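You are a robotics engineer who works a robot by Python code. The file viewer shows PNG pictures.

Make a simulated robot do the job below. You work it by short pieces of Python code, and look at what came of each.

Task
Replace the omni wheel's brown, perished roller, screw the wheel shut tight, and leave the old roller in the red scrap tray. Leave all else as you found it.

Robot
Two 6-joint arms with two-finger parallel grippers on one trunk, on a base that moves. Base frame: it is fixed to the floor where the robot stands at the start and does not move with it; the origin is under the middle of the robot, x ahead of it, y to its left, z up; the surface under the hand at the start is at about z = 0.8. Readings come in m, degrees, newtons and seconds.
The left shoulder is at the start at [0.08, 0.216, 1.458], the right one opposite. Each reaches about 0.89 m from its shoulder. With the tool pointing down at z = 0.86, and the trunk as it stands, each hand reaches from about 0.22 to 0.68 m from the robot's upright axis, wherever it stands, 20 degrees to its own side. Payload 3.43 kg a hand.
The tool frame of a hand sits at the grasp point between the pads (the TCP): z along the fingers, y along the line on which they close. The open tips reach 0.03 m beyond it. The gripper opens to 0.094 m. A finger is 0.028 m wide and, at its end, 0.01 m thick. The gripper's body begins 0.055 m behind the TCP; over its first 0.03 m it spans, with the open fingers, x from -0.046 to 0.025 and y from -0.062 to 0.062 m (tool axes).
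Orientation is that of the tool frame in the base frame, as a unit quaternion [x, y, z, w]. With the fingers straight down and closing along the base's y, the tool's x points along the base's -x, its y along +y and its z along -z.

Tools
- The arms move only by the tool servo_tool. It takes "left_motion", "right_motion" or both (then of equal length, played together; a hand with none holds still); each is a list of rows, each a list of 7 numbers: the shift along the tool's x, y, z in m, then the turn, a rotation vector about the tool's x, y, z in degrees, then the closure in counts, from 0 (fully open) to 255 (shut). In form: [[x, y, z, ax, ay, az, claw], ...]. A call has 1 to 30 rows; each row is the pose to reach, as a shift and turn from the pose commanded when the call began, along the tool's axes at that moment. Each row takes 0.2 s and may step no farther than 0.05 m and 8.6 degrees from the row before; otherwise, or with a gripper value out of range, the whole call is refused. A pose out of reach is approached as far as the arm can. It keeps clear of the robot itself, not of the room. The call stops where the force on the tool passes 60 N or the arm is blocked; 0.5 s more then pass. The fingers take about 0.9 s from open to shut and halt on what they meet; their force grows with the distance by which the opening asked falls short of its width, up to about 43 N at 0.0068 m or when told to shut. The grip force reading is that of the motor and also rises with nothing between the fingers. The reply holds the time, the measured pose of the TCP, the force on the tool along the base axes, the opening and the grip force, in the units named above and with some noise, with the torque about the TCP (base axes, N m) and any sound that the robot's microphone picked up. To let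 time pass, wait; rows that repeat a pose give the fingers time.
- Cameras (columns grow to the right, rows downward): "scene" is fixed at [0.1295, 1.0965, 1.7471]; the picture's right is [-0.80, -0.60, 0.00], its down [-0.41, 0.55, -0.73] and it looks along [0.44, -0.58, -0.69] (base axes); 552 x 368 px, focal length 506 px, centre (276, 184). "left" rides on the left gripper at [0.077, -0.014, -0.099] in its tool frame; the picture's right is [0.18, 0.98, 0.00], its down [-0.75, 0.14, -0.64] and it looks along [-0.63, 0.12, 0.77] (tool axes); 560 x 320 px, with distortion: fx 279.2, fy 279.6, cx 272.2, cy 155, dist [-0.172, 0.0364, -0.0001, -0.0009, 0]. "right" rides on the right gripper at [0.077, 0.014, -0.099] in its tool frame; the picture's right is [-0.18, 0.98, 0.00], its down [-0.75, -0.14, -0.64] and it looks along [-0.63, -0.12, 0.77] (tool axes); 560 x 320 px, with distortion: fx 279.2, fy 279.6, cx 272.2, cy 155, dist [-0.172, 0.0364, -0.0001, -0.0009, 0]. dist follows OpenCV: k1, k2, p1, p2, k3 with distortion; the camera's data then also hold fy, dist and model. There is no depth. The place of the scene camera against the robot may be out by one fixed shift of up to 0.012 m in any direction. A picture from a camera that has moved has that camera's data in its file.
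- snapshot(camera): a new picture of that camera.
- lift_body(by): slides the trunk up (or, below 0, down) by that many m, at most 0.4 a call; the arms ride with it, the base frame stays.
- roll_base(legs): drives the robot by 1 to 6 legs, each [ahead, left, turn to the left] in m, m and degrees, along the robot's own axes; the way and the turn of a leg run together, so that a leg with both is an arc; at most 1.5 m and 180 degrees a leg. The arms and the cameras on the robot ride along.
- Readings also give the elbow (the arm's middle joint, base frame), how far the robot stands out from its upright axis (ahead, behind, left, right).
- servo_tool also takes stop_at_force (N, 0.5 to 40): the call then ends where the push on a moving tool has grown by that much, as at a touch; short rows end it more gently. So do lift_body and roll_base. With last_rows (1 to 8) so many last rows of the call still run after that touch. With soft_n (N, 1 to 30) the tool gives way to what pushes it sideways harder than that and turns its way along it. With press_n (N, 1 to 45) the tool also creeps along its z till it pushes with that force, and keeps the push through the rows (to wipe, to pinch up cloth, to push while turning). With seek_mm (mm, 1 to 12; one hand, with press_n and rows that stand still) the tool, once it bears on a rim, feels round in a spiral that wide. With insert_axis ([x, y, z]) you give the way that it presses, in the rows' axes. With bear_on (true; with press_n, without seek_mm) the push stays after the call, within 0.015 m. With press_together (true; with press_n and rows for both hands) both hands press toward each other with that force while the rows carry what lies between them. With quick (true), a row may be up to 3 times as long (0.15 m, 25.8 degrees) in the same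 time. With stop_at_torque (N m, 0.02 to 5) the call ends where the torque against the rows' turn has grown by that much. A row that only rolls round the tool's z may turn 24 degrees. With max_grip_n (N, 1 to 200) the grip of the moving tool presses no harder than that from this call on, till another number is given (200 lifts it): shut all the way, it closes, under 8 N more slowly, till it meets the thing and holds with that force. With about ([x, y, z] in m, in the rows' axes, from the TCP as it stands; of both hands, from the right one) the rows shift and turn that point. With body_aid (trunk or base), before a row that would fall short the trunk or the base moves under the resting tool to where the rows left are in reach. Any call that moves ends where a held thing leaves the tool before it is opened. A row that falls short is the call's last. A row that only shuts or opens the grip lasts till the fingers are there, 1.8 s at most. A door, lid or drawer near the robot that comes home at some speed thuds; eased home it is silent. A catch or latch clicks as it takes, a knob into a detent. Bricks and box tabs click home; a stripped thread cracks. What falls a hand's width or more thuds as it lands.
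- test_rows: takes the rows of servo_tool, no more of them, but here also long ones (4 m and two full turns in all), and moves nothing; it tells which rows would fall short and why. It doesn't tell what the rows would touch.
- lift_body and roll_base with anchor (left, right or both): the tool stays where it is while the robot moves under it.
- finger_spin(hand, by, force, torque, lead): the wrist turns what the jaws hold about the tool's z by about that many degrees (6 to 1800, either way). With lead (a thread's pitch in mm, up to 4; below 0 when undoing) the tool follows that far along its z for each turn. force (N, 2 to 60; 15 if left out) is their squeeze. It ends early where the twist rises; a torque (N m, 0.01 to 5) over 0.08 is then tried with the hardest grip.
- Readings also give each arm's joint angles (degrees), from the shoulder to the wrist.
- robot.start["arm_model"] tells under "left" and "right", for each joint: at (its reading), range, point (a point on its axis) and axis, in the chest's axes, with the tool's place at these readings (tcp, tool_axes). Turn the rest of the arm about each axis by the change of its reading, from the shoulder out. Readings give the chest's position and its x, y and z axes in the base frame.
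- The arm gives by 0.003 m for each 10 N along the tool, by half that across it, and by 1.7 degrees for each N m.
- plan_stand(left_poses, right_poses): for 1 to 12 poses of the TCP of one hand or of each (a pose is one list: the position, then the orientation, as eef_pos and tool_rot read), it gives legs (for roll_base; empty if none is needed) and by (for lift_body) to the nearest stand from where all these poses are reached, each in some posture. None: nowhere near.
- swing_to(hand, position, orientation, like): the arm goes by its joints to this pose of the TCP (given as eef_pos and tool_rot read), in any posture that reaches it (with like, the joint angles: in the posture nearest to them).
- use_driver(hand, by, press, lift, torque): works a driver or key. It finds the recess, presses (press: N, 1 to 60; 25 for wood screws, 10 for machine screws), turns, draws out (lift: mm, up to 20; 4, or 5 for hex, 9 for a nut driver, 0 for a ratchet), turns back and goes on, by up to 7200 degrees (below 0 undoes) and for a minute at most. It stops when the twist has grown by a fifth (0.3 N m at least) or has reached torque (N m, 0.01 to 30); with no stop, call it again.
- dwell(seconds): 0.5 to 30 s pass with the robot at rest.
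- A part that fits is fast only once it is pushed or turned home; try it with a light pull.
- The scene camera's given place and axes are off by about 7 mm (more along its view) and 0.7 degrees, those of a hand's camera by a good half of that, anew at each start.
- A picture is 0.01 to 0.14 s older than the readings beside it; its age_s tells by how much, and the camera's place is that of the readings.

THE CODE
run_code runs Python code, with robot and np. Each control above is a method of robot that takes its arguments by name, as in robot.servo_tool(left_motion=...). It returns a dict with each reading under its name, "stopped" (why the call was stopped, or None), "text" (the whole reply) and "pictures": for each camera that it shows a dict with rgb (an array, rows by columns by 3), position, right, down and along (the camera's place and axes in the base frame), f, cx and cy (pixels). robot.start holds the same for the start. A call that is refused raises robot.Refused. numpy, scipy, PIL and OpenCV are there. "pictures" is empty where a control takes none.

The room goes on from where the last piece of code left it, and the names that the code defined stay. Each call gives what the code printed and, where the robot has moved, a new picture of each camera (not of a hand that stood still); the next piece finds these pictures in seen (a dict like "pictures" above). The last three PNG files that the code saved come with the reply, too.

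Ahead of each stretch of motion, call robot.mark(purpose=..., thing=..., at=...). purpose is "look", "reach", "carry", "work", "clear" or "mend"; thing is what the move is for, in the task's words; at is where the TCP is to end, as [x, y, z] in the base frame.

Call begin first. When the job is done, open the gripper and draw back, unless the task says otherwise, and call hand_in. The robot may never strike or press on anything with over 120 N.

Request:
begin()

```text
The code runs in /workdir/runs/start0.
time: 0.0
left_eef_pos: [0.4194, 0.4821, 1.0139]
left_tool_rot: [0.0, 1.0, 0.001, 0.0]
left_force: [-0.3, 0.1, 0.5]
left_torque: [0.0, 0.04, 0.02]
left_opening: 0.0941
left_grip_force: 0.1
left_joint angles: [38.0, 14.7, 0.0, 100.7, 0.0, -115.2, -38.0]
left_elbow: [0.1817, 0.2923, 1.1206]
right_eef_pos: [0.4891, 0.0431, 0.9613]
right_tool_rot: [0.0, 1.0, 0.0, -0.001]
right_force: [0.1, -0.2, -0.6]
right_torque: [-0.03, 0.05, 0.0]
right_opening: 0.0939
right_grip_force: 0.0
right_joint angles: [-32.4, 21.3, 0.0, 81.2, 0.0, -102.6, 32.4]
right_elbow: [0.2202, -0.1268, 1.1352]
trunk travel left (down, up): [-0.789, 0.051]
robot x, y, heading: [0.0016, 0.002, 0.1]
stands out: [0.542, 0.332, 0.543, 0.312]
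chest position: [0.0001, 0.0001, 1.4579]
chest axes: [[1.0, 0.0, -0.0002], [0.0, 1.0, -0.0001], [0.0002, 0.0001, 1.0]]
at 0 s; pictures: scene, right, left
```

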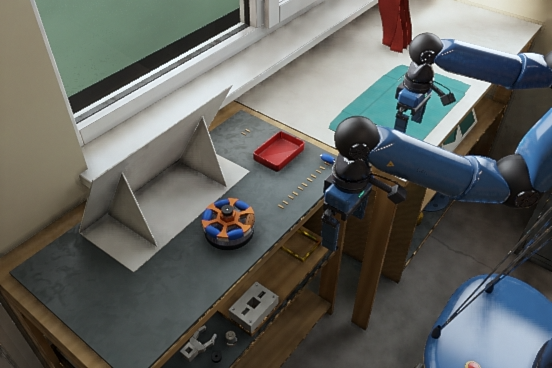

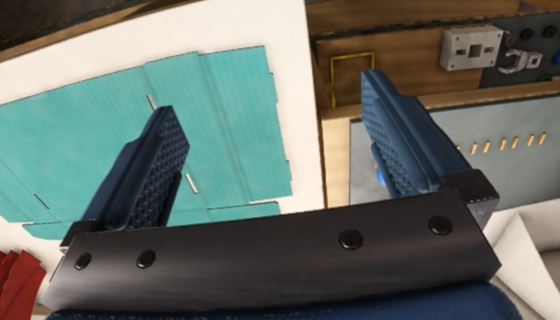

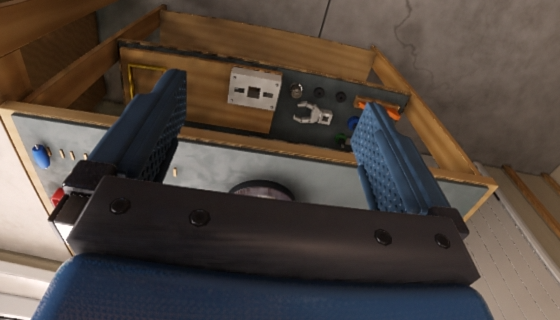

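```python
from PIL import Image
import cv2, json
S=robot.start
print(S.keys())
for k,v in S.items():
    if k not in('pictures',): print(k, v)
for c,p in S['pictures'].items():
    print(c,{k:v for k,v in p.items() if k!='rgb'})
def save(img,name,box=None,sc=3):
    im=Image.fromarray(np.asarray(img).astype(np.uint8))
    if box: im=im.crop(box)
    im=im.resize((int(im.width*sc),int(im.height*sc)),Image.BICUBIC); im.save(name)
save(S['pictures']['scene']['rgb'],'a.png',(170,100,370,280),6)
save(S['pictures']['scene']['rgb'],'b.png',None,2.5)
save(S['pictures']['left']['rgb'],'c.png',None,2.5)
```

```text
dict_keys(['stopped', 'text', 'time', 'left_eef_pos', 'left_tool_rot', 'left_force', 'left_torque', 'left_opening', 'left_grip_force', 'left_joint angles', 'left_elbow', 'right_eef_pos', 'right_tool_rot', 'right_force', 'right_torque', 'right_opening', 'right_grip_force', 'right_joint angles', 'right_elbow', 'trunk travel left (down, up)', 'robot x, y, heading', 'stands out', 'chest position', 'chest axes', 'pictures', 'arm_model'])
stopped None
text time: 0.0
left_eef_pos: [0.4194, 0.4821, 1.0139]
left_tool_rot: [0.0, 1.0, 0.001, 0.0]
left_force: [-0.3, 0.1, 0.5]
left_torque: [0.0, 0.04, 0.02]
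left_opening: 0.0941
left_grip_force: 0.1
left_joint angles: [38.0, 14.7, 0.0, 100.7, 0.0, -115.2, -38.0]
left_elbow: [0.1817, 0.2923, 1.1206]
right_eef_pos: [0.4891, 0.0431, 0.9613]
right_tool_rot: [0.0, 1.0, 0.0, -0.001]
right_force: [0.1, -0.2, -0.6]
right_torque: [-0.03, 0.05, 0.0]
right_opening: 0.0939
right_grip_force: 0.0
right_joint angles: [-32.4, 21.3, 0.0, 81.2, 0.0, -102.6, 32.4]
right_elbow: [0.2202, -0.1268, 1.1352]
trunk travel left (down, up): [-0.789, 0.051]
robot x, y, heading: [0.0016, 0.002, 0.1]
stands out: [0.542, 0.332, 0.543, 0.312]
chest position: [0.0001, 0.0001, 1.4579]
chest axes: [[1.0, 0.0, -0.0002], [0.0, 1.0, -0.0001], [0.0002, 0.0001, 1.0]]
time 0.0
left_eef_pos [0.4194, 0.4821, 1.0139]
left_tool_rot [0.0, 1.0, 0.001, 0.0]
left_force [-0.3, 0.1, 0.5]
left_torque [0.0, 0.04, 0.02]
left_opening 0.0941
left_grip_force 0.1
left_joint angles [38.0, 14.7, 0.0, 100.7, 0.0, -115.2, -38.0]
left_elbow [0.1817, 0.2923, 1.1206]
right_eef_pos [0.4891, 0.0431, 0.9613]
right_tool_rot [0.0, 1.0, 0.0, -0.001]
right_force [0.1, -0.2, -0.6]
right_torque [-0.03, 0.05, 0.0]
right_opening 0.0939
right_grip_force 0.0
right_joint angles [-32.4, 21.3, 0.0, 81.2, 0.0, -102.6, 32.4]
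right_elbow [0.2202, -0.1268, 1.1352]
trunk travel left (down, up) [-0.789, 0.051]
robot x, y, heading [0.0016, 0.002, 0.1]
stands out [0.542, 0.332, 0.543, 0.312]
chest position [0.0001, 0.0001, 1.4579]
chest axes [[1.0, 0.0, -0.0002], [0.0, 1.0, -0.0001], [0.0002, 0.0001, 1.0]]
arm_model {'left': {'at': [38.0, 14.66, 0.0, 100.66, 0.0, -115.17, -38.0], 'range': [[-107.0, 107.0], [-66.0, 124.0], [0.0, 0.0], [2.0, 147.0], [-164.0, 164.0], [-115.0, 115.0], [-172.0, 172.0]], 'point': [[0.0797, 0.2155, 0.1021], [0.0797, 0.2155, 0.0002], [0.1014, 0.2324, -0.1049], [0.1802, 0.294, -0.341], [0.2651, 0.3603, -0.331], [0.4189, 0.4805, -0.2386], [0.419, 0.4806, -0.3086]], 'axis': [[-0.0002, -0.0001, 1.0], [0.6157, -0.788, 0.0], [0.0, 0.0, 0.0], [0.6157, -0.788, 0.0], [-0.7122, -0.5565, -0.4278], [0.6157, -0.788, 0.0], [-0.0022, -0.0017, 1.0]], 'slides': [False, False, False, False, False, False, False], 'tcp': [0.4193, 0.4808, -0.4436], 'tool_axes': [[-1.0, 0.0, -0.0022], [0.0, 1.0, 0.0017], [0.0022, 0.0017, -1.0]]}, 'right': {'at': [-32.38, 21.31, 0.0, 81.24, 0.0, -102.55, 32.39], 'range': [[-107.0, 107.0], [-66.0, 124.0], [0.0, 0.0], [2.0, 147.0], [-164.0, 164.0], [-115.0, 115.0], [-172.0, 172.0]], 'point': [[0.0797, -0.2158, 0.1021], [0.0797, -0.2158, 0.0002], [0.1131, -0.1946, -0.1011], [0.2201, -0.1267, -0.324], [0.3107, -0.0693, -0.338], [0.4887, 0.0436, -0.291], [0.4887, 0.0436, -0.361]], 'axis': [[0.0002, 0.0001, -1.0], [0.5356, -0.8445, 0.0], [0.0, 0.0, 0.0], [0.5356, -0.8445, 0.0], [0.8243, 0.5227, 0.2176], [0.5355, -0.8445, 0.0001], [0.0002, 0.0001, -1.0]], 'slides': [False, False, False, False, False, False, False], 'tcp': [0.4887, 0.0436, -0.496], 'tool_axes': [[-1.0, 0.0001, -0.0002], [0.0001, 1.0, 0.0001], [0.0002, 0.0001, -1.0]]}}
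scene {'position': array([0.1295, 1.0965, 1.7471]), 'right': array([-0.7974, -0.6034,  0.    ]), 'down': array([-0.4143,  0.5475, -0.727 ]), 'along': array([ 0.4387, -0.5798, -0.6866]), 'f': 505.5, 'cx': 276.0, 'cy': 184.0, 'age_s': 0.099}
right {'position': array([0.4122, 0.0601, 1.0601]), 'right': array([1.850e-01, 9.828e-01, 6.000e-04]), 'down': array([ 0.7529, -0.1421,  0.6427]), 'along': array([ 0.6317, -0.1185, -0.7662]), 'f': 279.2, 'cx': 272.2, 'cy': 155.0, 'fy': 279.6, 'dist': array([-1.72e-01,  3.64e-02, -1.00e-04, -9.00e-04,  0.00e+00]), 'model': 'radial', 'age_s': 0.101}
left {'position': array([0.3419, 0.4683, 1.1132]), 'right': array([-0.1844,  0.9828,  0.0014]), 'down': array([0.7531, 0.1403, 0.6428]), 'along': array([ 0.6317,  0.1196, -0.766 ]), 'f': 279.2, 'cx': 272.2, 'cy': 155.0, 'fy': 279.6, 'dist': array([-1.72e-01,  3.64e-02, -1.00e-04, -9.00e-04,  0.00e+00]), 'model': 'radial', 'age_s': 0.088}
at 0 s; pictures: a.png, b.png, c.png
```

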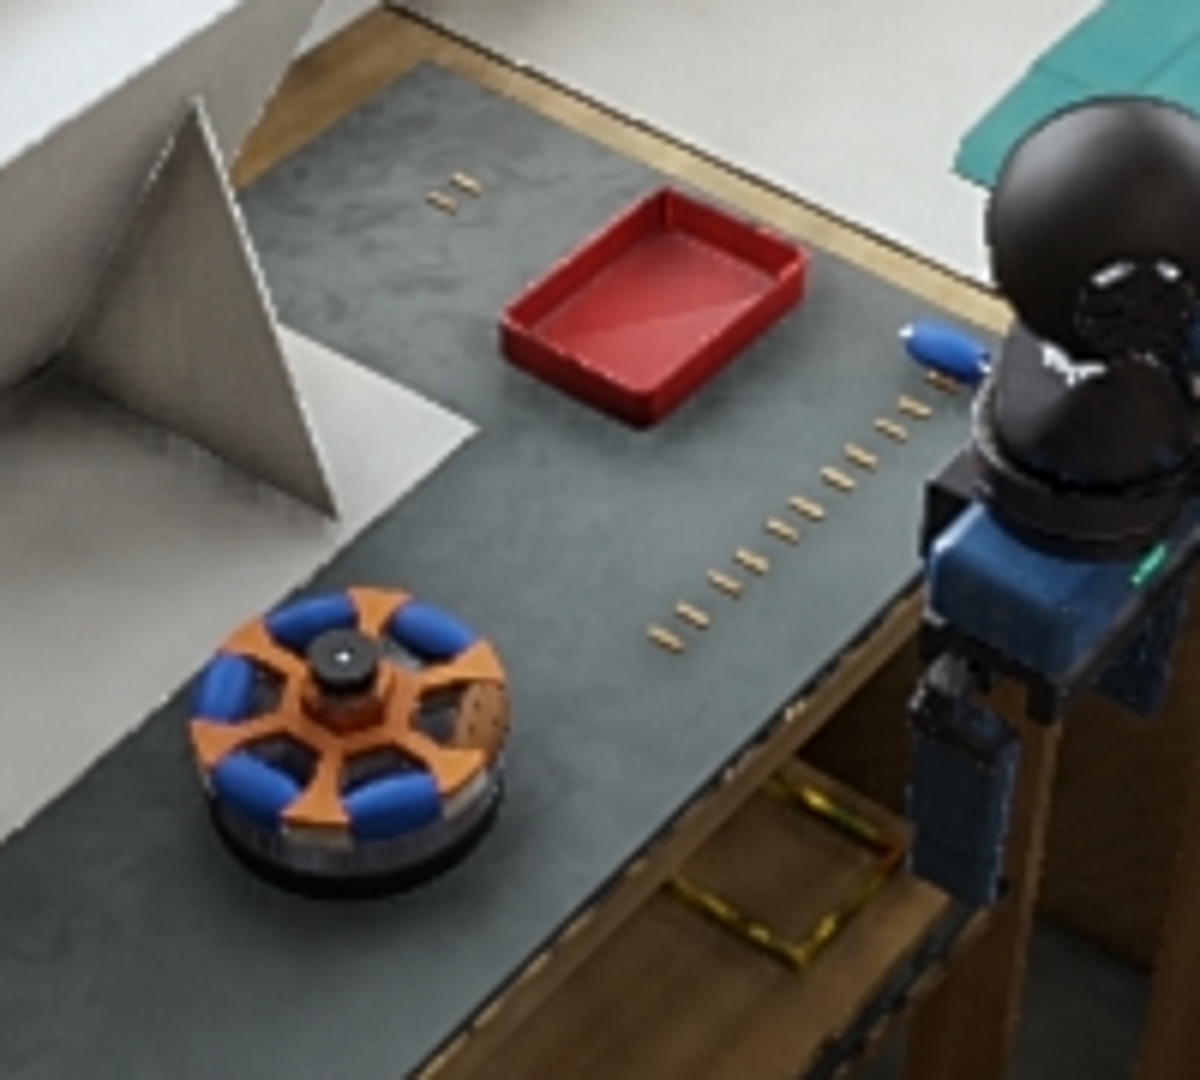

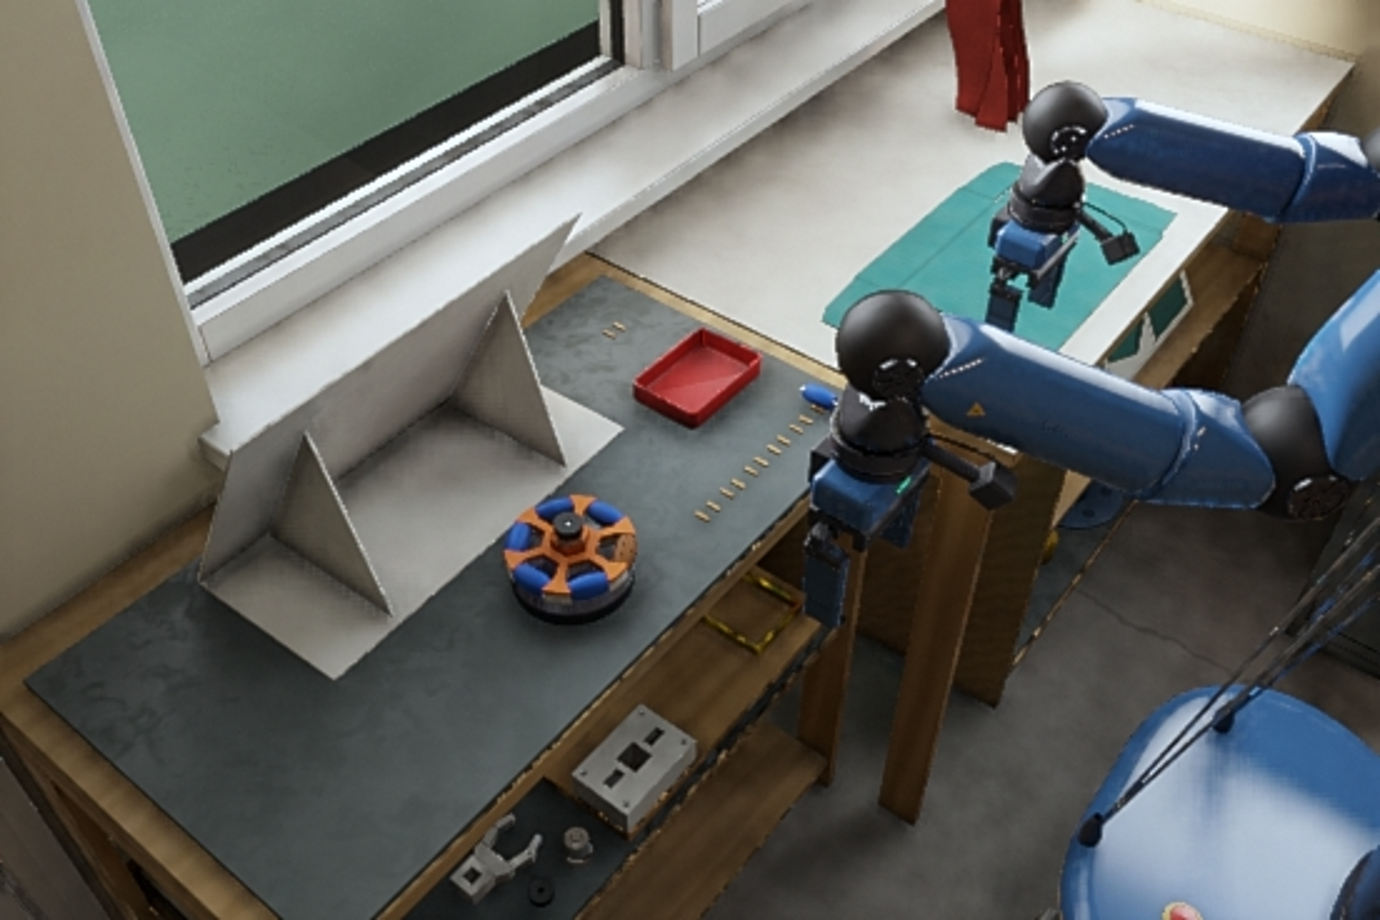

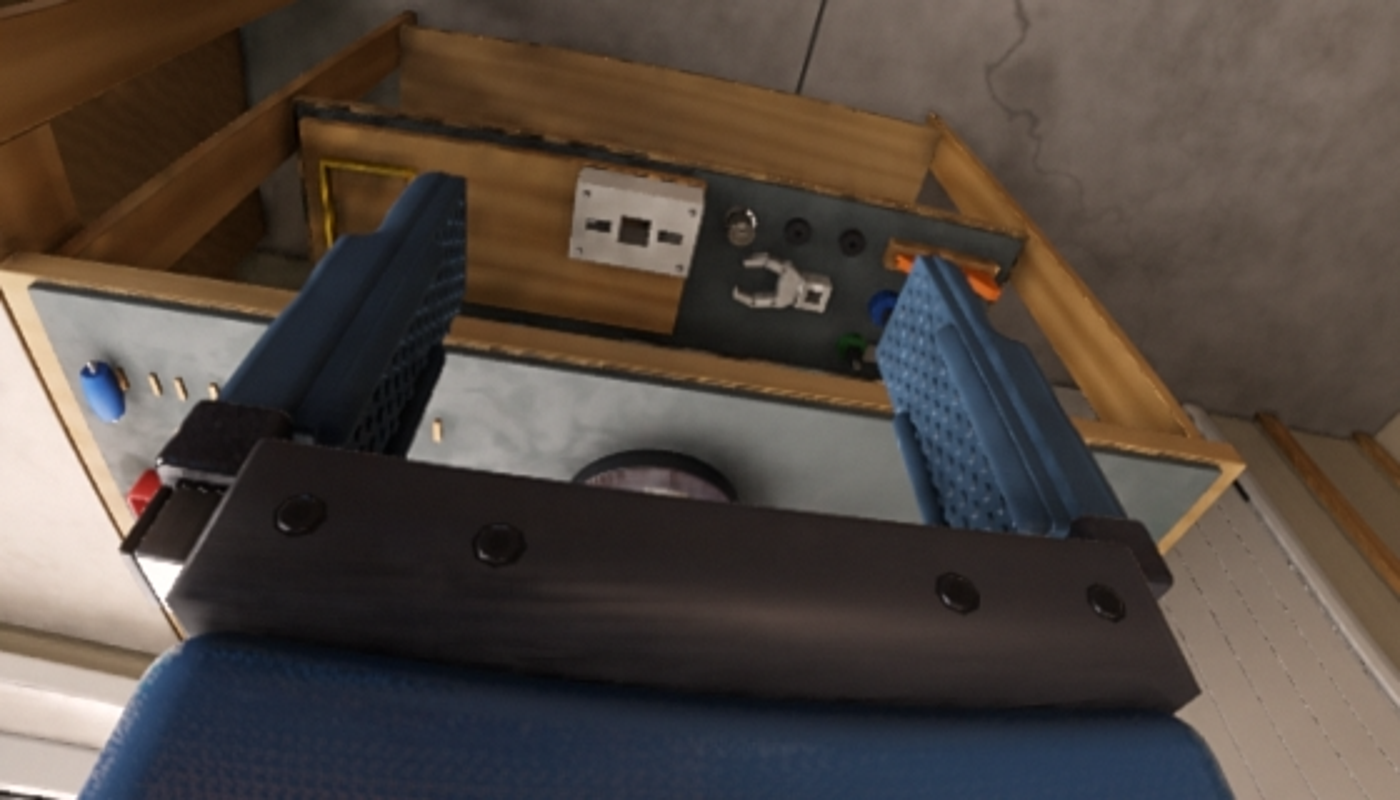

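```python
from scipy.spatial.transform import Rotation as Rot
def ray(p,u,v):
    if 'dist' in p and p['dist'] is not None:
        K=np.array([[p['f'],0,p['cx']],[0,p.get('fy',p['f']),p['cy']],[0,0,1]])
        x,y=cv2.undistortPointsIter(np.array([[[u,v]]],float),K,np.array(p['dist']),None,None,(3,100,1e-9))[0,0]
    else:
        x=(u-p['cx'])/p['f'];y=(v-p['cy'])/p['f']
    d=np.array(p['along'])+x*np.array(p['right'])+y*np.array(p['down'])
    return np.array(p['position']),d/np.linalg.norm(d)
def onz(p,u,v,z):
    o,d=ray(p,u,v); return o+d*(z-o[2])/d[2]
def proj(p,X):
    X=np.atleast_2d(X)-np.array(p['position'])
    z=X@np.array(p['along']);x=X@np.array(p['right'])/z;y=X@np.array(p['down'])/z
    if 'dist' in p and p['dist'] is not None:
        k1,k2,p1,p2,k3=p['dist'];r2=x*x+y*y;s=1+k1*r2+k2*r2*r2+k3*r2**3
        x,y=x*s+2*p1*x*y+p2*(r2+2*x*x),y*s+p1*(r2+2*y*y)+2*p2*x*y
    return np.stack([p['cx']+p['f']*x,p['cy']+p.get('fy',p['f'])*y],-1)
def tri(obs):
    A=np.zeros((3,3));b=np.zeros(3);rs=[ray(*o) for o in obs]
    for o,d in rs:
        M=np.eye(3)-np.outer(d,d);A+=M;b+=M@o
    X=np.linalg.solve(A,b)
    return X,[float(np.linalg.norm(np.cross(X-o,d))) for o,d in rs]
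def avg(cam,n=6):
    ps=[robot.snapshot(camera=cam)['pictures'][cam] for i in range(n)]
    p=dict(ps[-1]);p['rgb']=np.mean([q['rgb'].astype(float) for q in ps],0)
    return p
np.set_printoptions(precision=4,suppress=True)
sc0=avg('scene');l0=avg('left');r0=avg('right')
save(sc0['rgb'],'a.png',(195,188,265,258),14)
save(r0['rgb'],'b.png',(300,80,560,260),5)
save(l0['rgb'],'c.png',(0,90,200,230),6)
print(tri([(sc0,327.5,158.3),(l0,40.5,156.5),(r0,380,178)]))
print(tri([(sc0,280.8,206.3),(l0,174.7,172),(r0,542,138)]))
```

```text
(array([0.6668, 0.1466, 0.8185]), [0.004850613857318539, 0.008600083965727251, 0.004429155874033961])
(array([0.656 , 0.3743, 0.8142]), [0.008641852319970115, 0.005593147062524772, 0.0031983433889267144])
at 0 s; pictures: a.png, b.png, c.png
```

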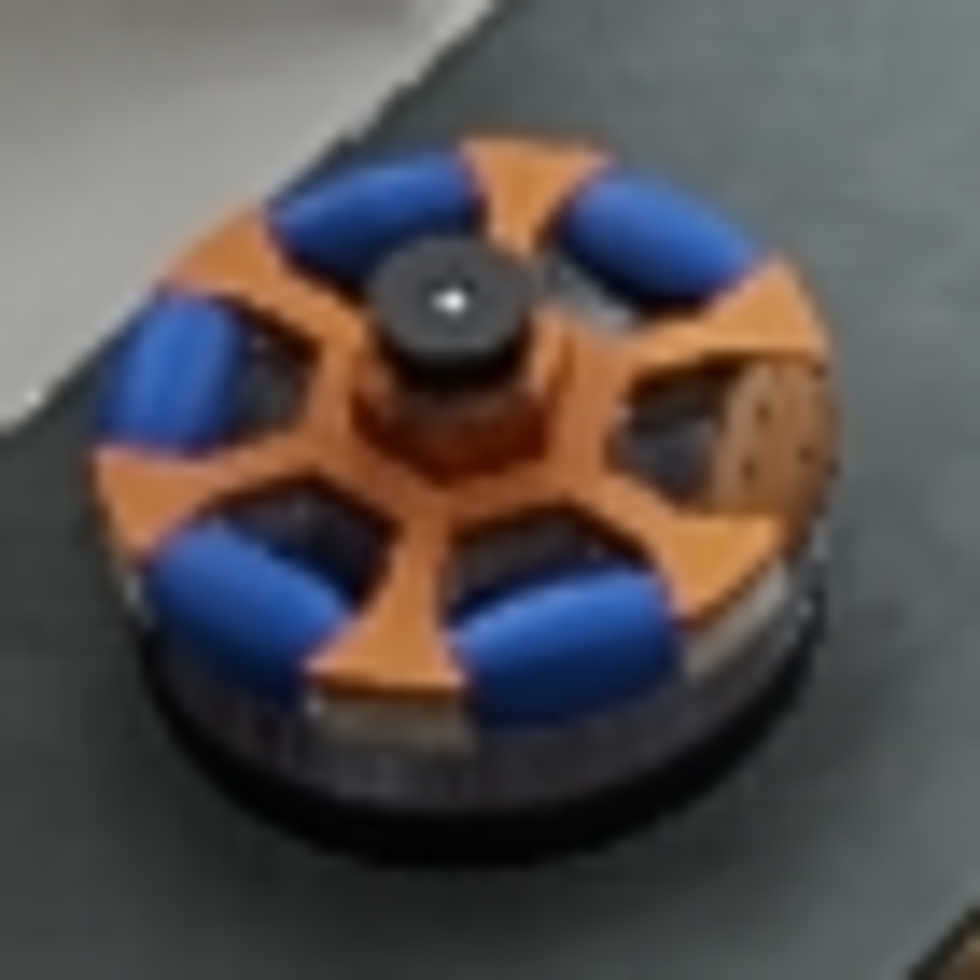

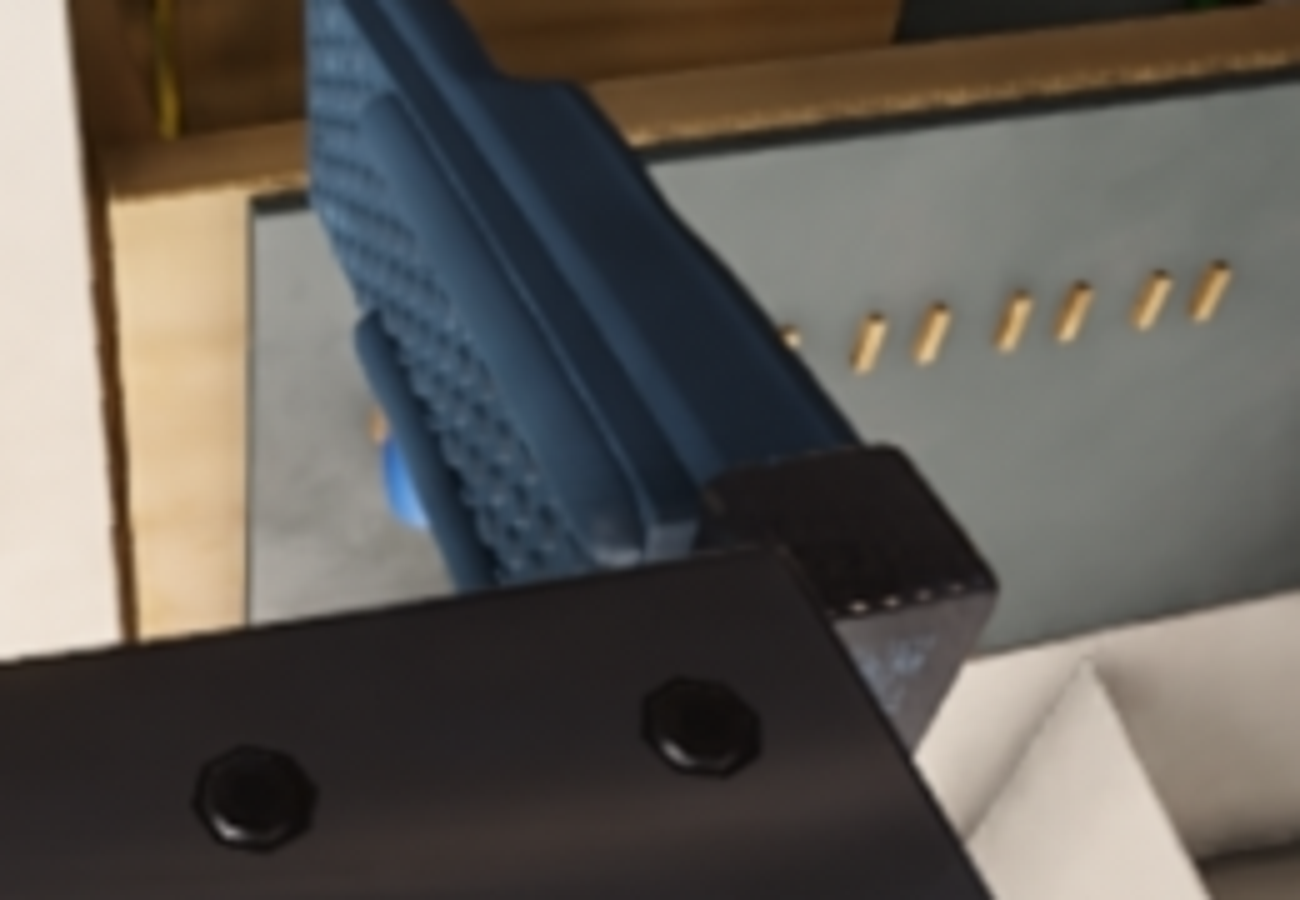

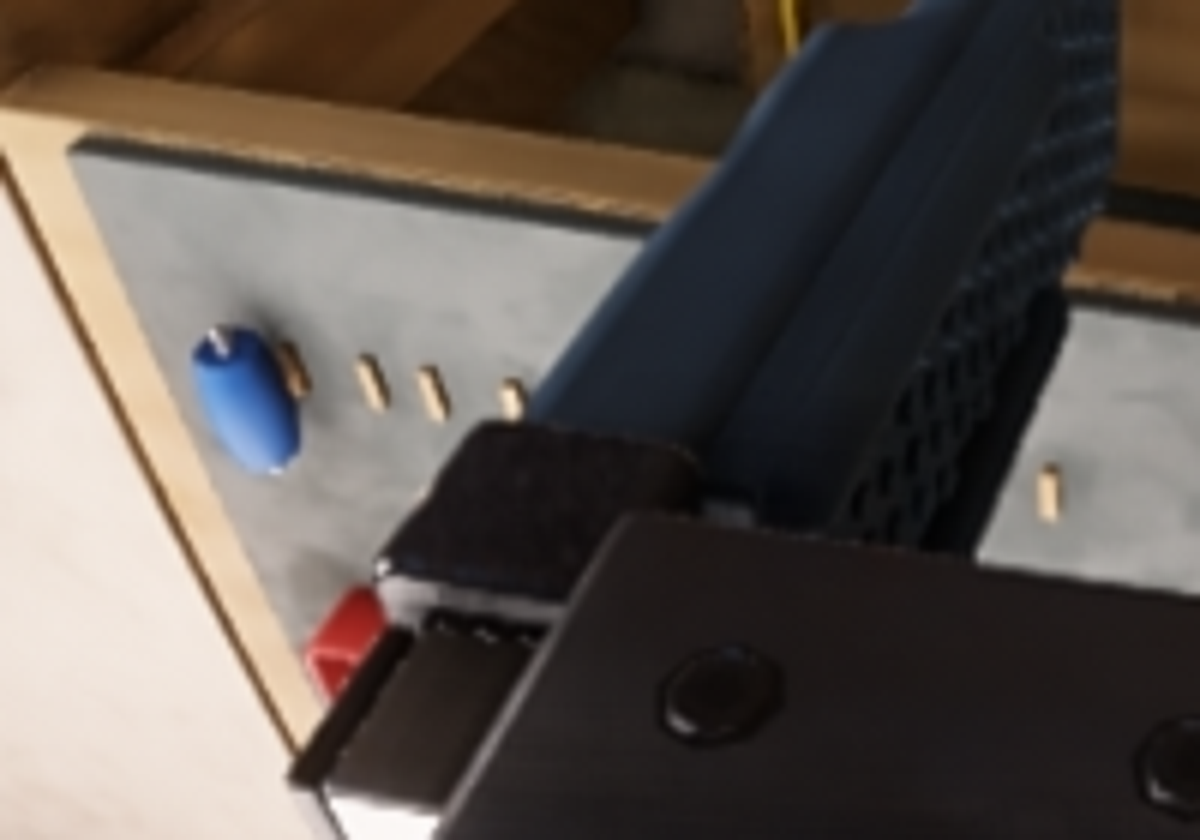

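```python
for z in (0.80,0.81):
    print('z',z)
    for n,(u,v) in dict(base_front=(228.5,249.5),tray_c=(279,152),mat_fl=(10,273),mat_far=(243,110.5),stand_c1=(134,271),stand_c2=(249.5,171.5),stand_c3=(80,233),pair_far=(245.5,132),bar1=(280.8,206.3),roller=(327.5,158.3),matfront=(148,367)).items():
        print(n,onz(sc0,u,v,z))
    print('L mat corner',onz(l0,11.5,115.5,z),'R',onz(r0,350,122.5,z))
    print('L mat corner2',onz(l0,487,186.5,z))
    print('L bar',onz(l0,174.7,172,z),'R',onz(r0,542,138.3,z))
print(tri([(l0,11.5,115.5),(r0,350,122.5)]))
print(tri([(l0,174.7,172),(r0,542.3,138.3)]))
for z in (0.85,0.86,0.87,0.88,0.89): print(z,onz(sc0,227.3,209.4,z), onz(sc0,228,218.5,z-0.03))
print(onz(l0,262,180,0.81))
```

```text
z 0.8
base_front [0.6874 0.548  0.8   ]
tray_c [0.8099 0.1827 0.8   ]
mat_fl [1.0426 0.9036 0.8   ]
mat_far [1.0279 0.0856 0.8   ]
stand_c1 [0.8195 0.7277 0.8   ]
stand_c2 [0.8246 0.3008 0.8   ]
stand_c3 [1.0149 0.7302 0.8   ]
pair_far [0.9491 0.1681 0.8   ]
bar1 [0.6736 0.3567 0.8   ]
roller [0.6813 0.121  0.8   ]
matfront [0.6187 0.8683 0.8   ]
L mat corner [0.5959 0.114  0.8   ] R [0.5961 0.1147 0.8   ]
L mat corner2 [0.602  0.9221 0.8   ]
L bar [0.6627 0.3725 0.8   ] R [0.6664 0.392  0.8   ]
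z 0.81
base_front [0.6815 0.5538 0.81  ]
tray_c [0.8027 0.1924 0.81  ]
mat_fl [1.033  0.9057 0.81  ]
mat_far [1.0184 0.0963 0.81  ]
stand_c1 [0.8122 0.7316 0.81  ]
stand_c2 [0.8173 0.3092 0.81  ]
stand_c3 [1.0055 0.7341 0.81  ]
pair_far [0.9404 0.1779 0.81  ]
bar1 [0.6678 0.3645 0.81  ]
roller [0.6755 0.1313 0.81  ]
matfront [0.6136 0.8708 0.81  ]
L mat corner [0.5877 0.1253 0.81  ] R [0.589  0.1126 0.81  ]
L mat corner2 [0.5937 0.9077 0.81  ]
L bar [0.6525 0.3756 0.81  ] R [0.6566 0.3792 0.81  ]
(array([0.5955, 0.1146, 0.8006]), [0.00010469245585297774, 0.00010469245585301573])
(array([0.6527, 0.3759, 0.8119]), [0.0015114023925981374, 0.0015114023925983145])
0.85 [0.7432 0.4835 0.85  ] [0.7417 0.4856 0.82  ]
0.86 [0.7364 0.4903 0.86  ] [0.7351 0.4922 0.83  ]
0.87 [0.7295 0.4971 0.87  ] [0.7285 0.4988 0.84  ]
0.88 [0.7227 0.504  0.88  ] [0.7219 0.5053 0.85  ]
0.89 [0.7159 0.5108 0.89  ] [0.7153 0.5119 0.86  ]
[0.644  0.5095 0.81  ]
at 0 s; pictures: none, as the robot has not moved
```

```python
for n,(u,v,z) in dict(tab_corner=(406,181,0.8),tab_far=(542,25,0.8),tab_back=(235,101,0.8),leg_floor=(365,329,0),leg_floor2=(352,321,0),bleg=(331,313,0),bleg2=(399,283,0),benchfront=(175,362,0.8),basefront=(424,360,0.3),basefront2=(460,283,0.3),basefr3=(490,274,0.3),standtop=(231,86,1.0),standtop2=(93,181,1.0),gus=(202,117,1.0),gus2=(123,173,1.0),gusb=(226,186,.805),gusb2=(156,246,.805)).items():
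    print(n,onz(sc0,u,v,z))
print(onz(l0,2,106,0.8),onz(l0,498,186,0.8),onz(r0,322,120,0.8),onz(r0,303,2,0.8))
print(onz(l0,164,7,0.0),onz(l0,373,47,0.0))
save(sc0['rgb'],'a.png',(300,140,552,368),5)
save(r0['rgb'],'b.png',None,2.5)
```

```text
tab_corner [0.4572 0.0717 0.8   ]
tab_far [ 0.4385 -1.1155  0.8   ]
tab_back [1.0836 0.06   0.8   ]
leg_floor [0.4798 0.064  0.    ]
leg_floor2 [0.5378 0.0641 0.    ]
bleg [0.6227 0.0834 0.    ]
bleg2 [ 0.4742 -0.2089  0.    ]
benchfront [0.5838 0.8288 0.8   ]
basefront [0.2234 0.2251 0.3   ]
basefront2 [ 0.247  -0.1118  0.3   ]
basefr3 [ 0.178  -0.2118  0.3   ]
standtop [0.9373 0.2309 1.    ]
standtop2 [0.9287 0.6973 1.    ]
gus [0.902  0.3826 1.    ]
gus2 [0.897  0.6409 1.    ]
gusb [0.8345 0.3888 0.805 ]
gusb2 [0.8304 0.6479 0.805 ]
[0.5804 0.1041 0.8   ] [0.5971 0.9474 0.8   ] [0.5872 0.0835 0.8   ] [0.4618 0.0781 0.8   ]
[0.6139 0.1027 0.    ] [0.6185 0.9415 0.    ]
at 0 s; pictures: a.png, b.png
```

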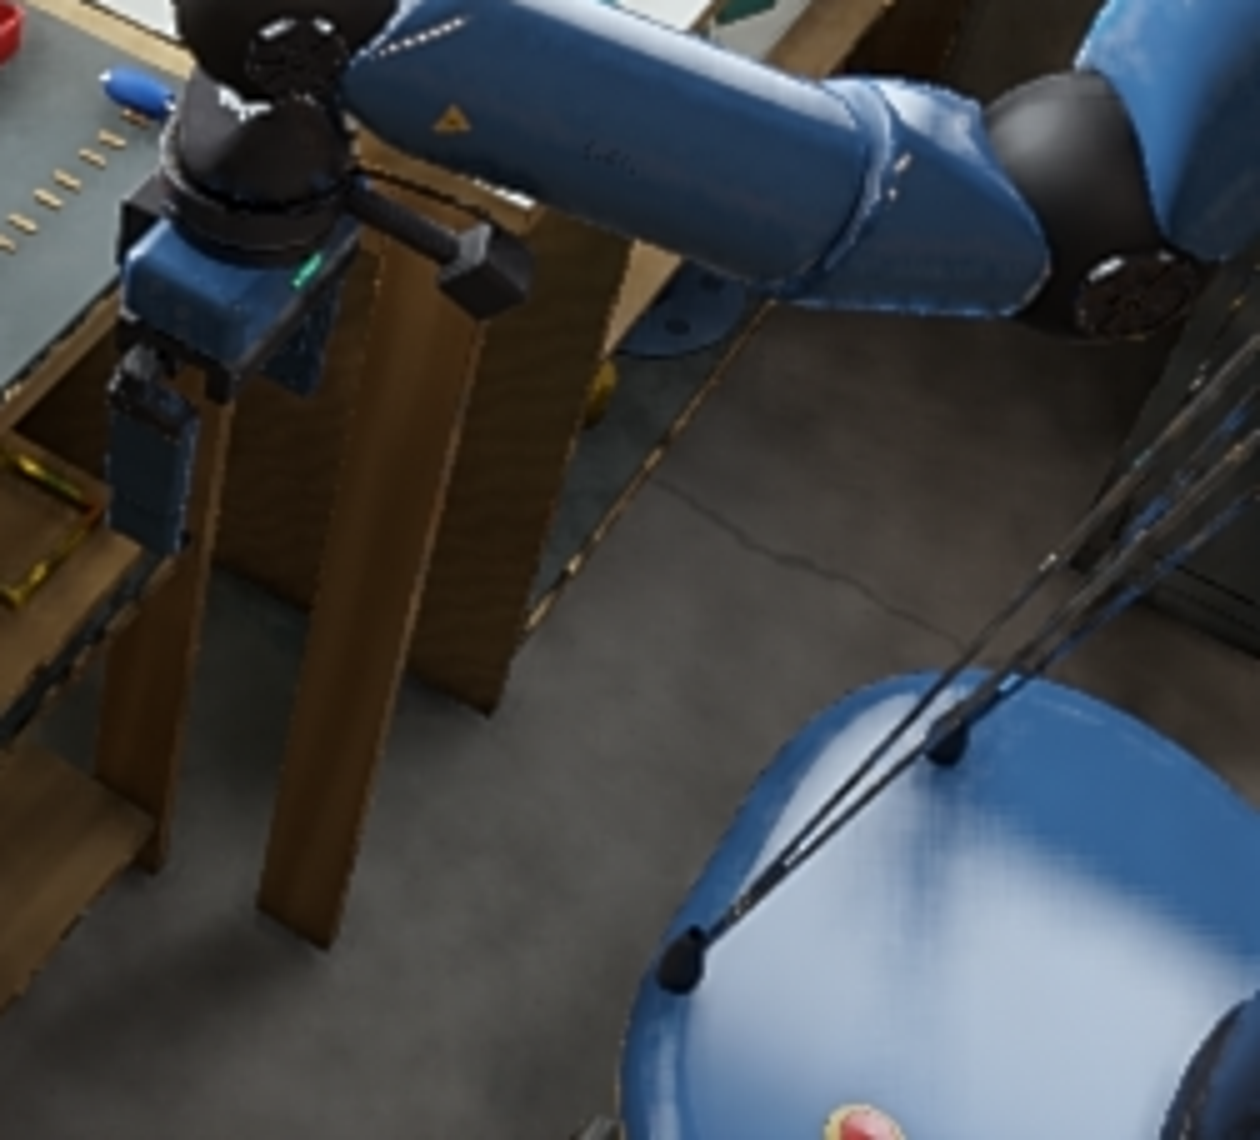

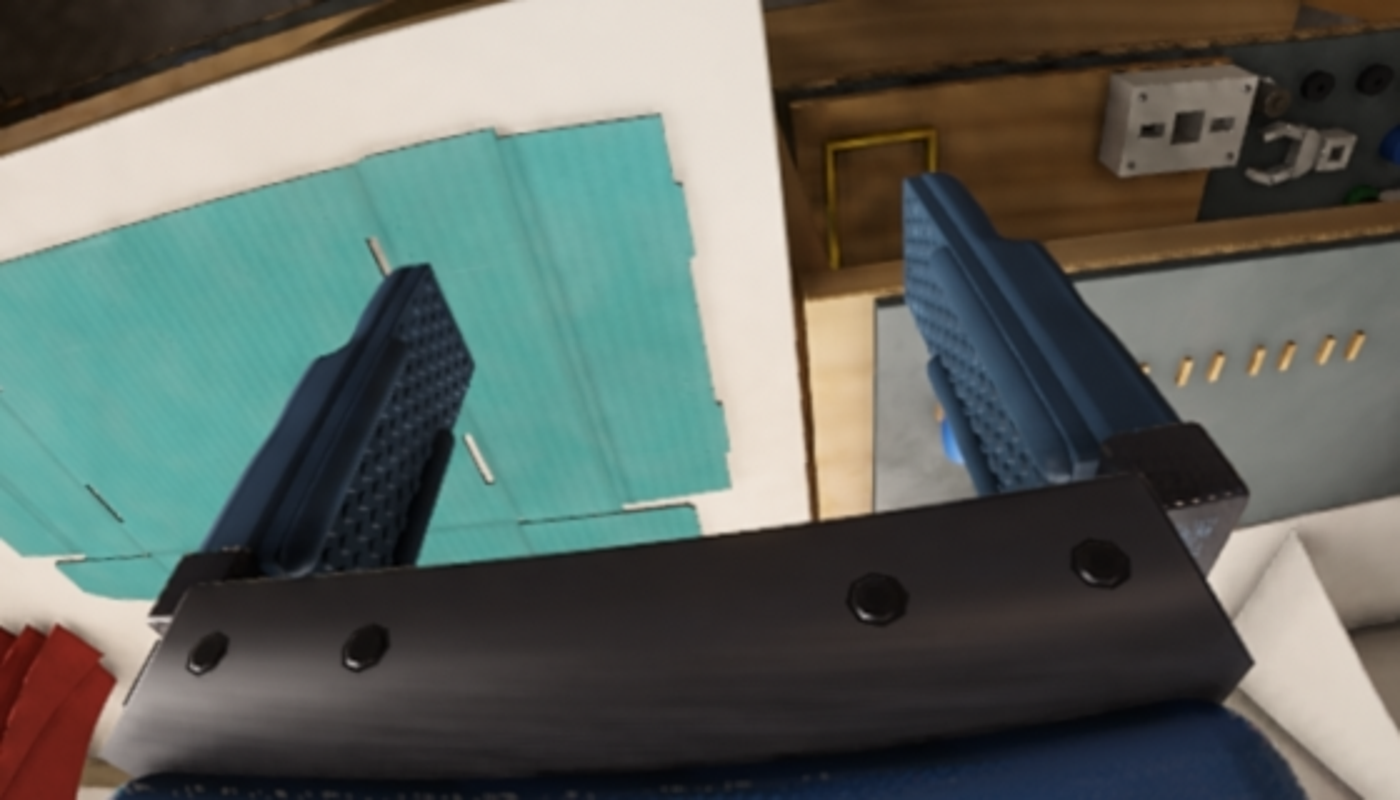

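```python
robot.mark(purpose="reach",thing="omni wheel's thumb nut",at=[0.69,0.49,0.96])
r=robot.roll_base(legs=[[0.09,0.35,0],[0.11,0.10,0]])
print(r['text'])
```

```text
time: 4.2
left_eef_pos: [0.6202, 0.9348, 1.0115]
left_tool_rot: [-0.001, 1.0, 0.0, 0.0]
left_force: [0.0, -0.7, 0.2]
left_torque: [0.04, 0.01, -0.04]
left_opening: 0.0941
left_grip_force: 0.0
left_joint angles: [38.0, 14.7, 0.0, 100.6, 0.0, -115.1, -38.0]
left_elbow: [0.3828, 0.7445, 1.1126]
right_eef_pos: [0.6906, 0.4974, 0.9612]
right_tool_rot: [-0.001, 1.0, -0.001, -0.002]
right_force: [-0.2, -0.1, -0.5]
right_torque: [-0.03, 0.01, -0.02]
right_opening: 0.0939
right_grip_force: 0.1
right_joint angles: [-32.4, 21.3, 0.0, 81.2, 0.0, -102.6, 32.4]
right_elbow: [0.4188, 0.3251, 1.1348]
trunk travel left (down, up): [-0.789, 0.051]
robot x, y, heading: [0.1997, 0.4517, 0.1]
stands out: [0.543, 0.392, 0.544, 0.372]
chest position: [0.202, 0.4535, 1.4578]
chest axes: [[1.0, 0.0025, -0.0014], [-0.0025, 1.0, -0.0014], [0.0013, 0.0014, 1.0]]
at 4 s; pictures: scene, right, left
```

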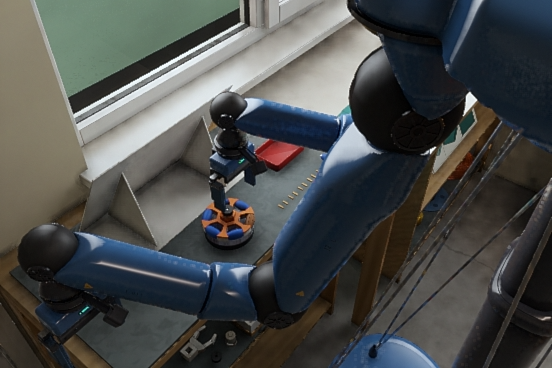

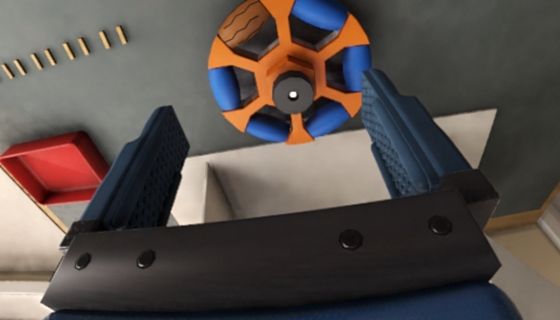

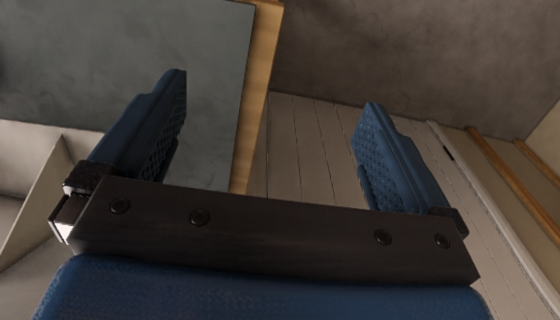

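```python
r1=avg('right');sc1=avg('scene');l1=avg('left',2)
print({k:v for k,v in r1.items() if k!='rgb'})
save(r1['rgb'],'a.png',(200,0,380,150),7)
save(sc1['rgb'],'b.png',(185,140,285,260),9)
save(r1['rgb'],'c.png',(0,0,200,220),5)
```

```text
{'position': array([0.613 , 0.5131, 1.0606]), 'right': array([0.1814, 0.9834, 0.    ]), 'down': array([ 0.7545, -0.1391,  0.6414]), 'along': array([ 0.6308, -0.1163, -0.7673]), 'f': 279.2, 'cx': 272.2, 'cy': 155.0, 'fy': 279.6, 'dist': array([-0.172 ,  0.0364, -0.0001, -0.0009,  0.    ]), 'model': 'radial', 'age_s': 0.087}
at 4 s; pictures: a.png, b.png, c.png
```

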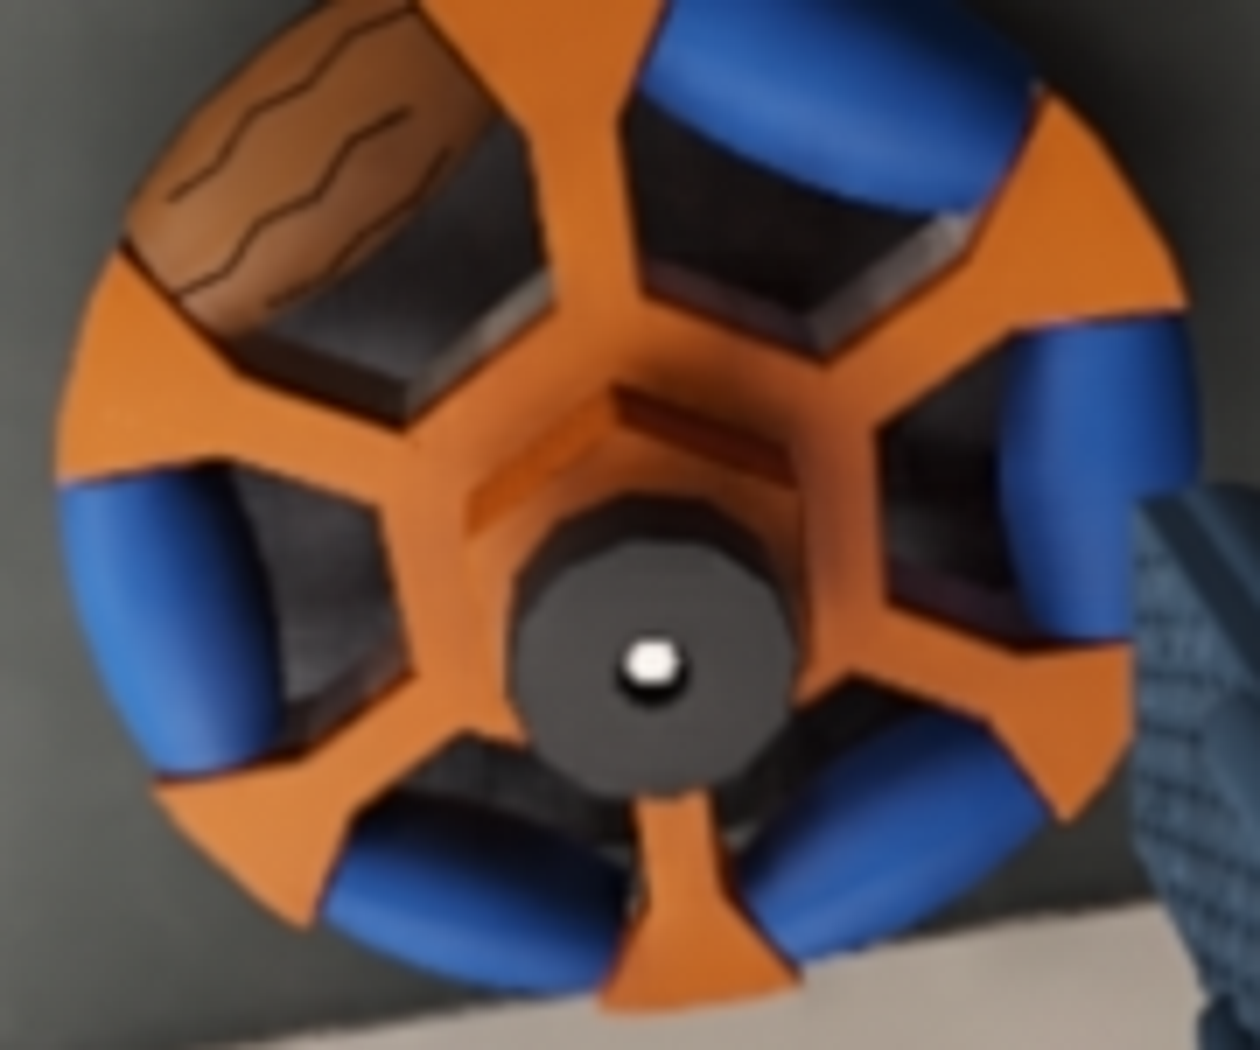

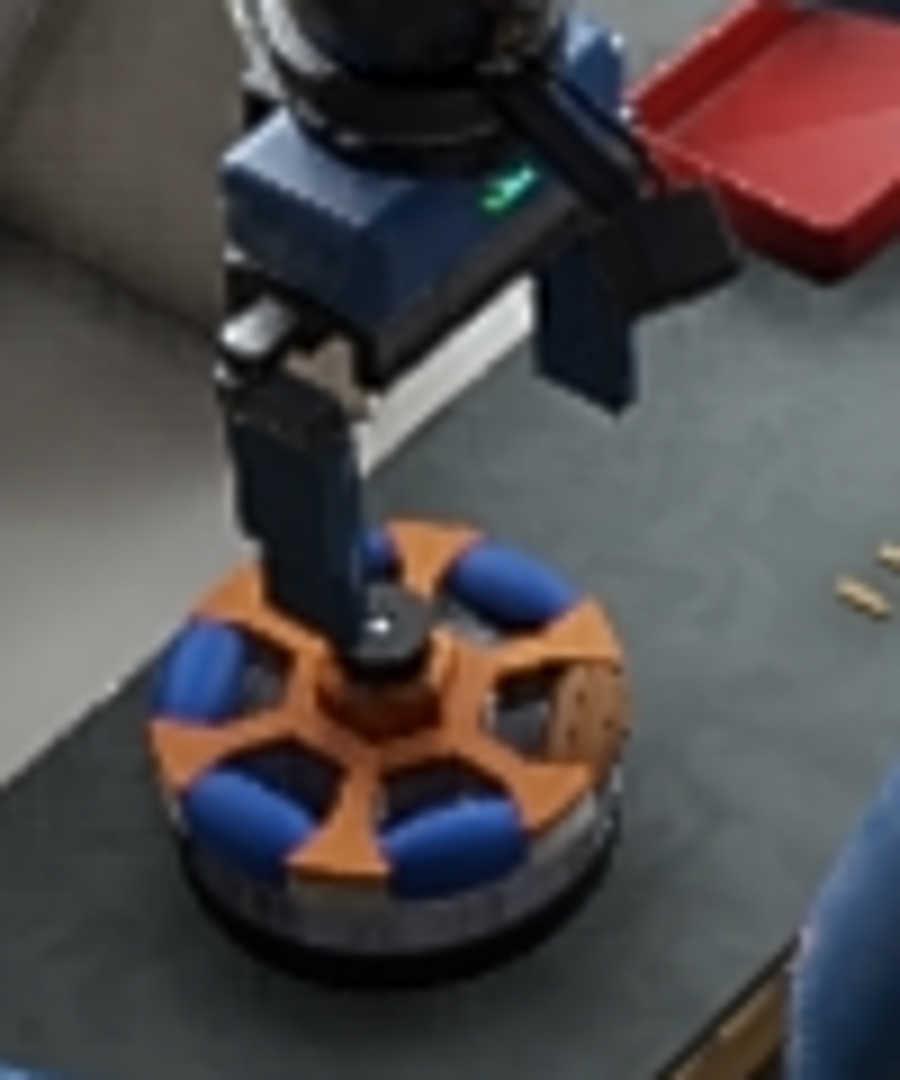

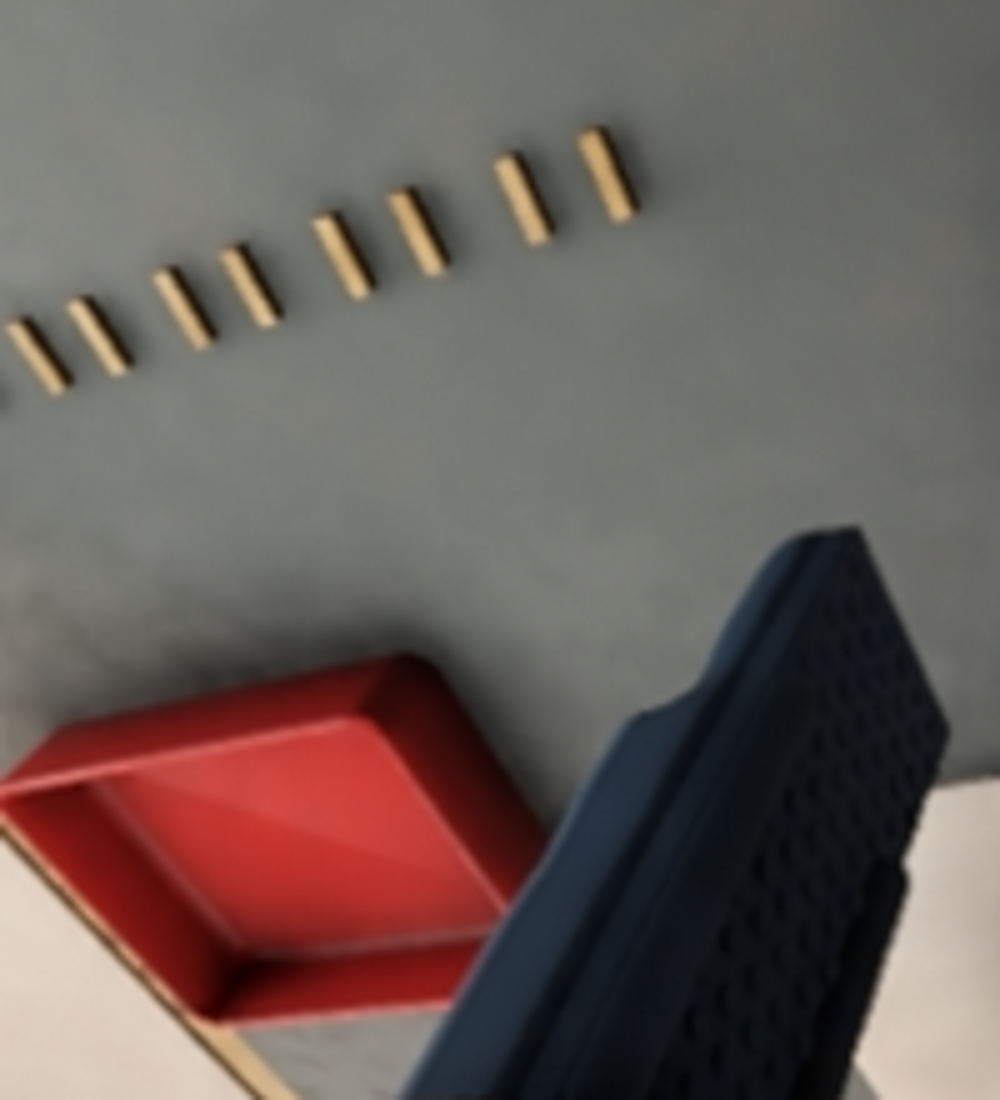

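```python
def pose(r,h): return np.array(r[h+'_eef_pos']),Rot.from_quat(r[h+'_tool_rot']).as_matrix()
rr=robot.snapshot(camera='right'); print(rr.keys())
P,R=pose(r,'right')
for y in(-0.047,0.047):
    for x in(0.014,0.01,-0.01,-0.014):
        print(x,y,proj(r1,P+R@np.array([x,y,0.03])))
save(r1['rgb'],'a.png',(140,90,210,170),12)
save(r1['rgb'],'b.png',(345,55,415,155),11)
print(tri([(sc0,227.3,209.4),(r1,200+652/7-.5,668/7-.5)]))
print('bar',tri([(r1,121.3,34.5),(l0,174.7,172),(r0,542.3,138.3)]),onz(r1,121.3,34.5,0.81),onz(r1,121.3,34.5,0.805))
```

```text
dict_keys(['stopped', 'text', 'taken', 'pictures'])
0.014 -0.047 [[178.8334 106.2289]]
0.01 -0.047 [[181.5411 112.4549]]
-0.01 -0.047 [[194.1828 141.0842]]
-0.014 -0.047 [[196.5359 146.3367]]
0.014 0.047 [[356.3296  76.0012]]
0.01 0.047 [[356.4373  83.1672]]
-0.01 0.047 [[356.6714 115.9512]]
-0.014 0.047 [[356.669  121.9339]]
(array([0.7093, 0.5116, 0.8903]), [0.005391158367665262, 0.005391158367665355])
bar (array([0.6507, 0.3729, 0.8153]), [0.003981720871979605, 0.004442493575890737, 0.000681424009342786]) [0.6525 0.3652 0.81  ] [0.6532 0.3622 0.805 ]
at 4 s; pictures: a.png, b.png
```

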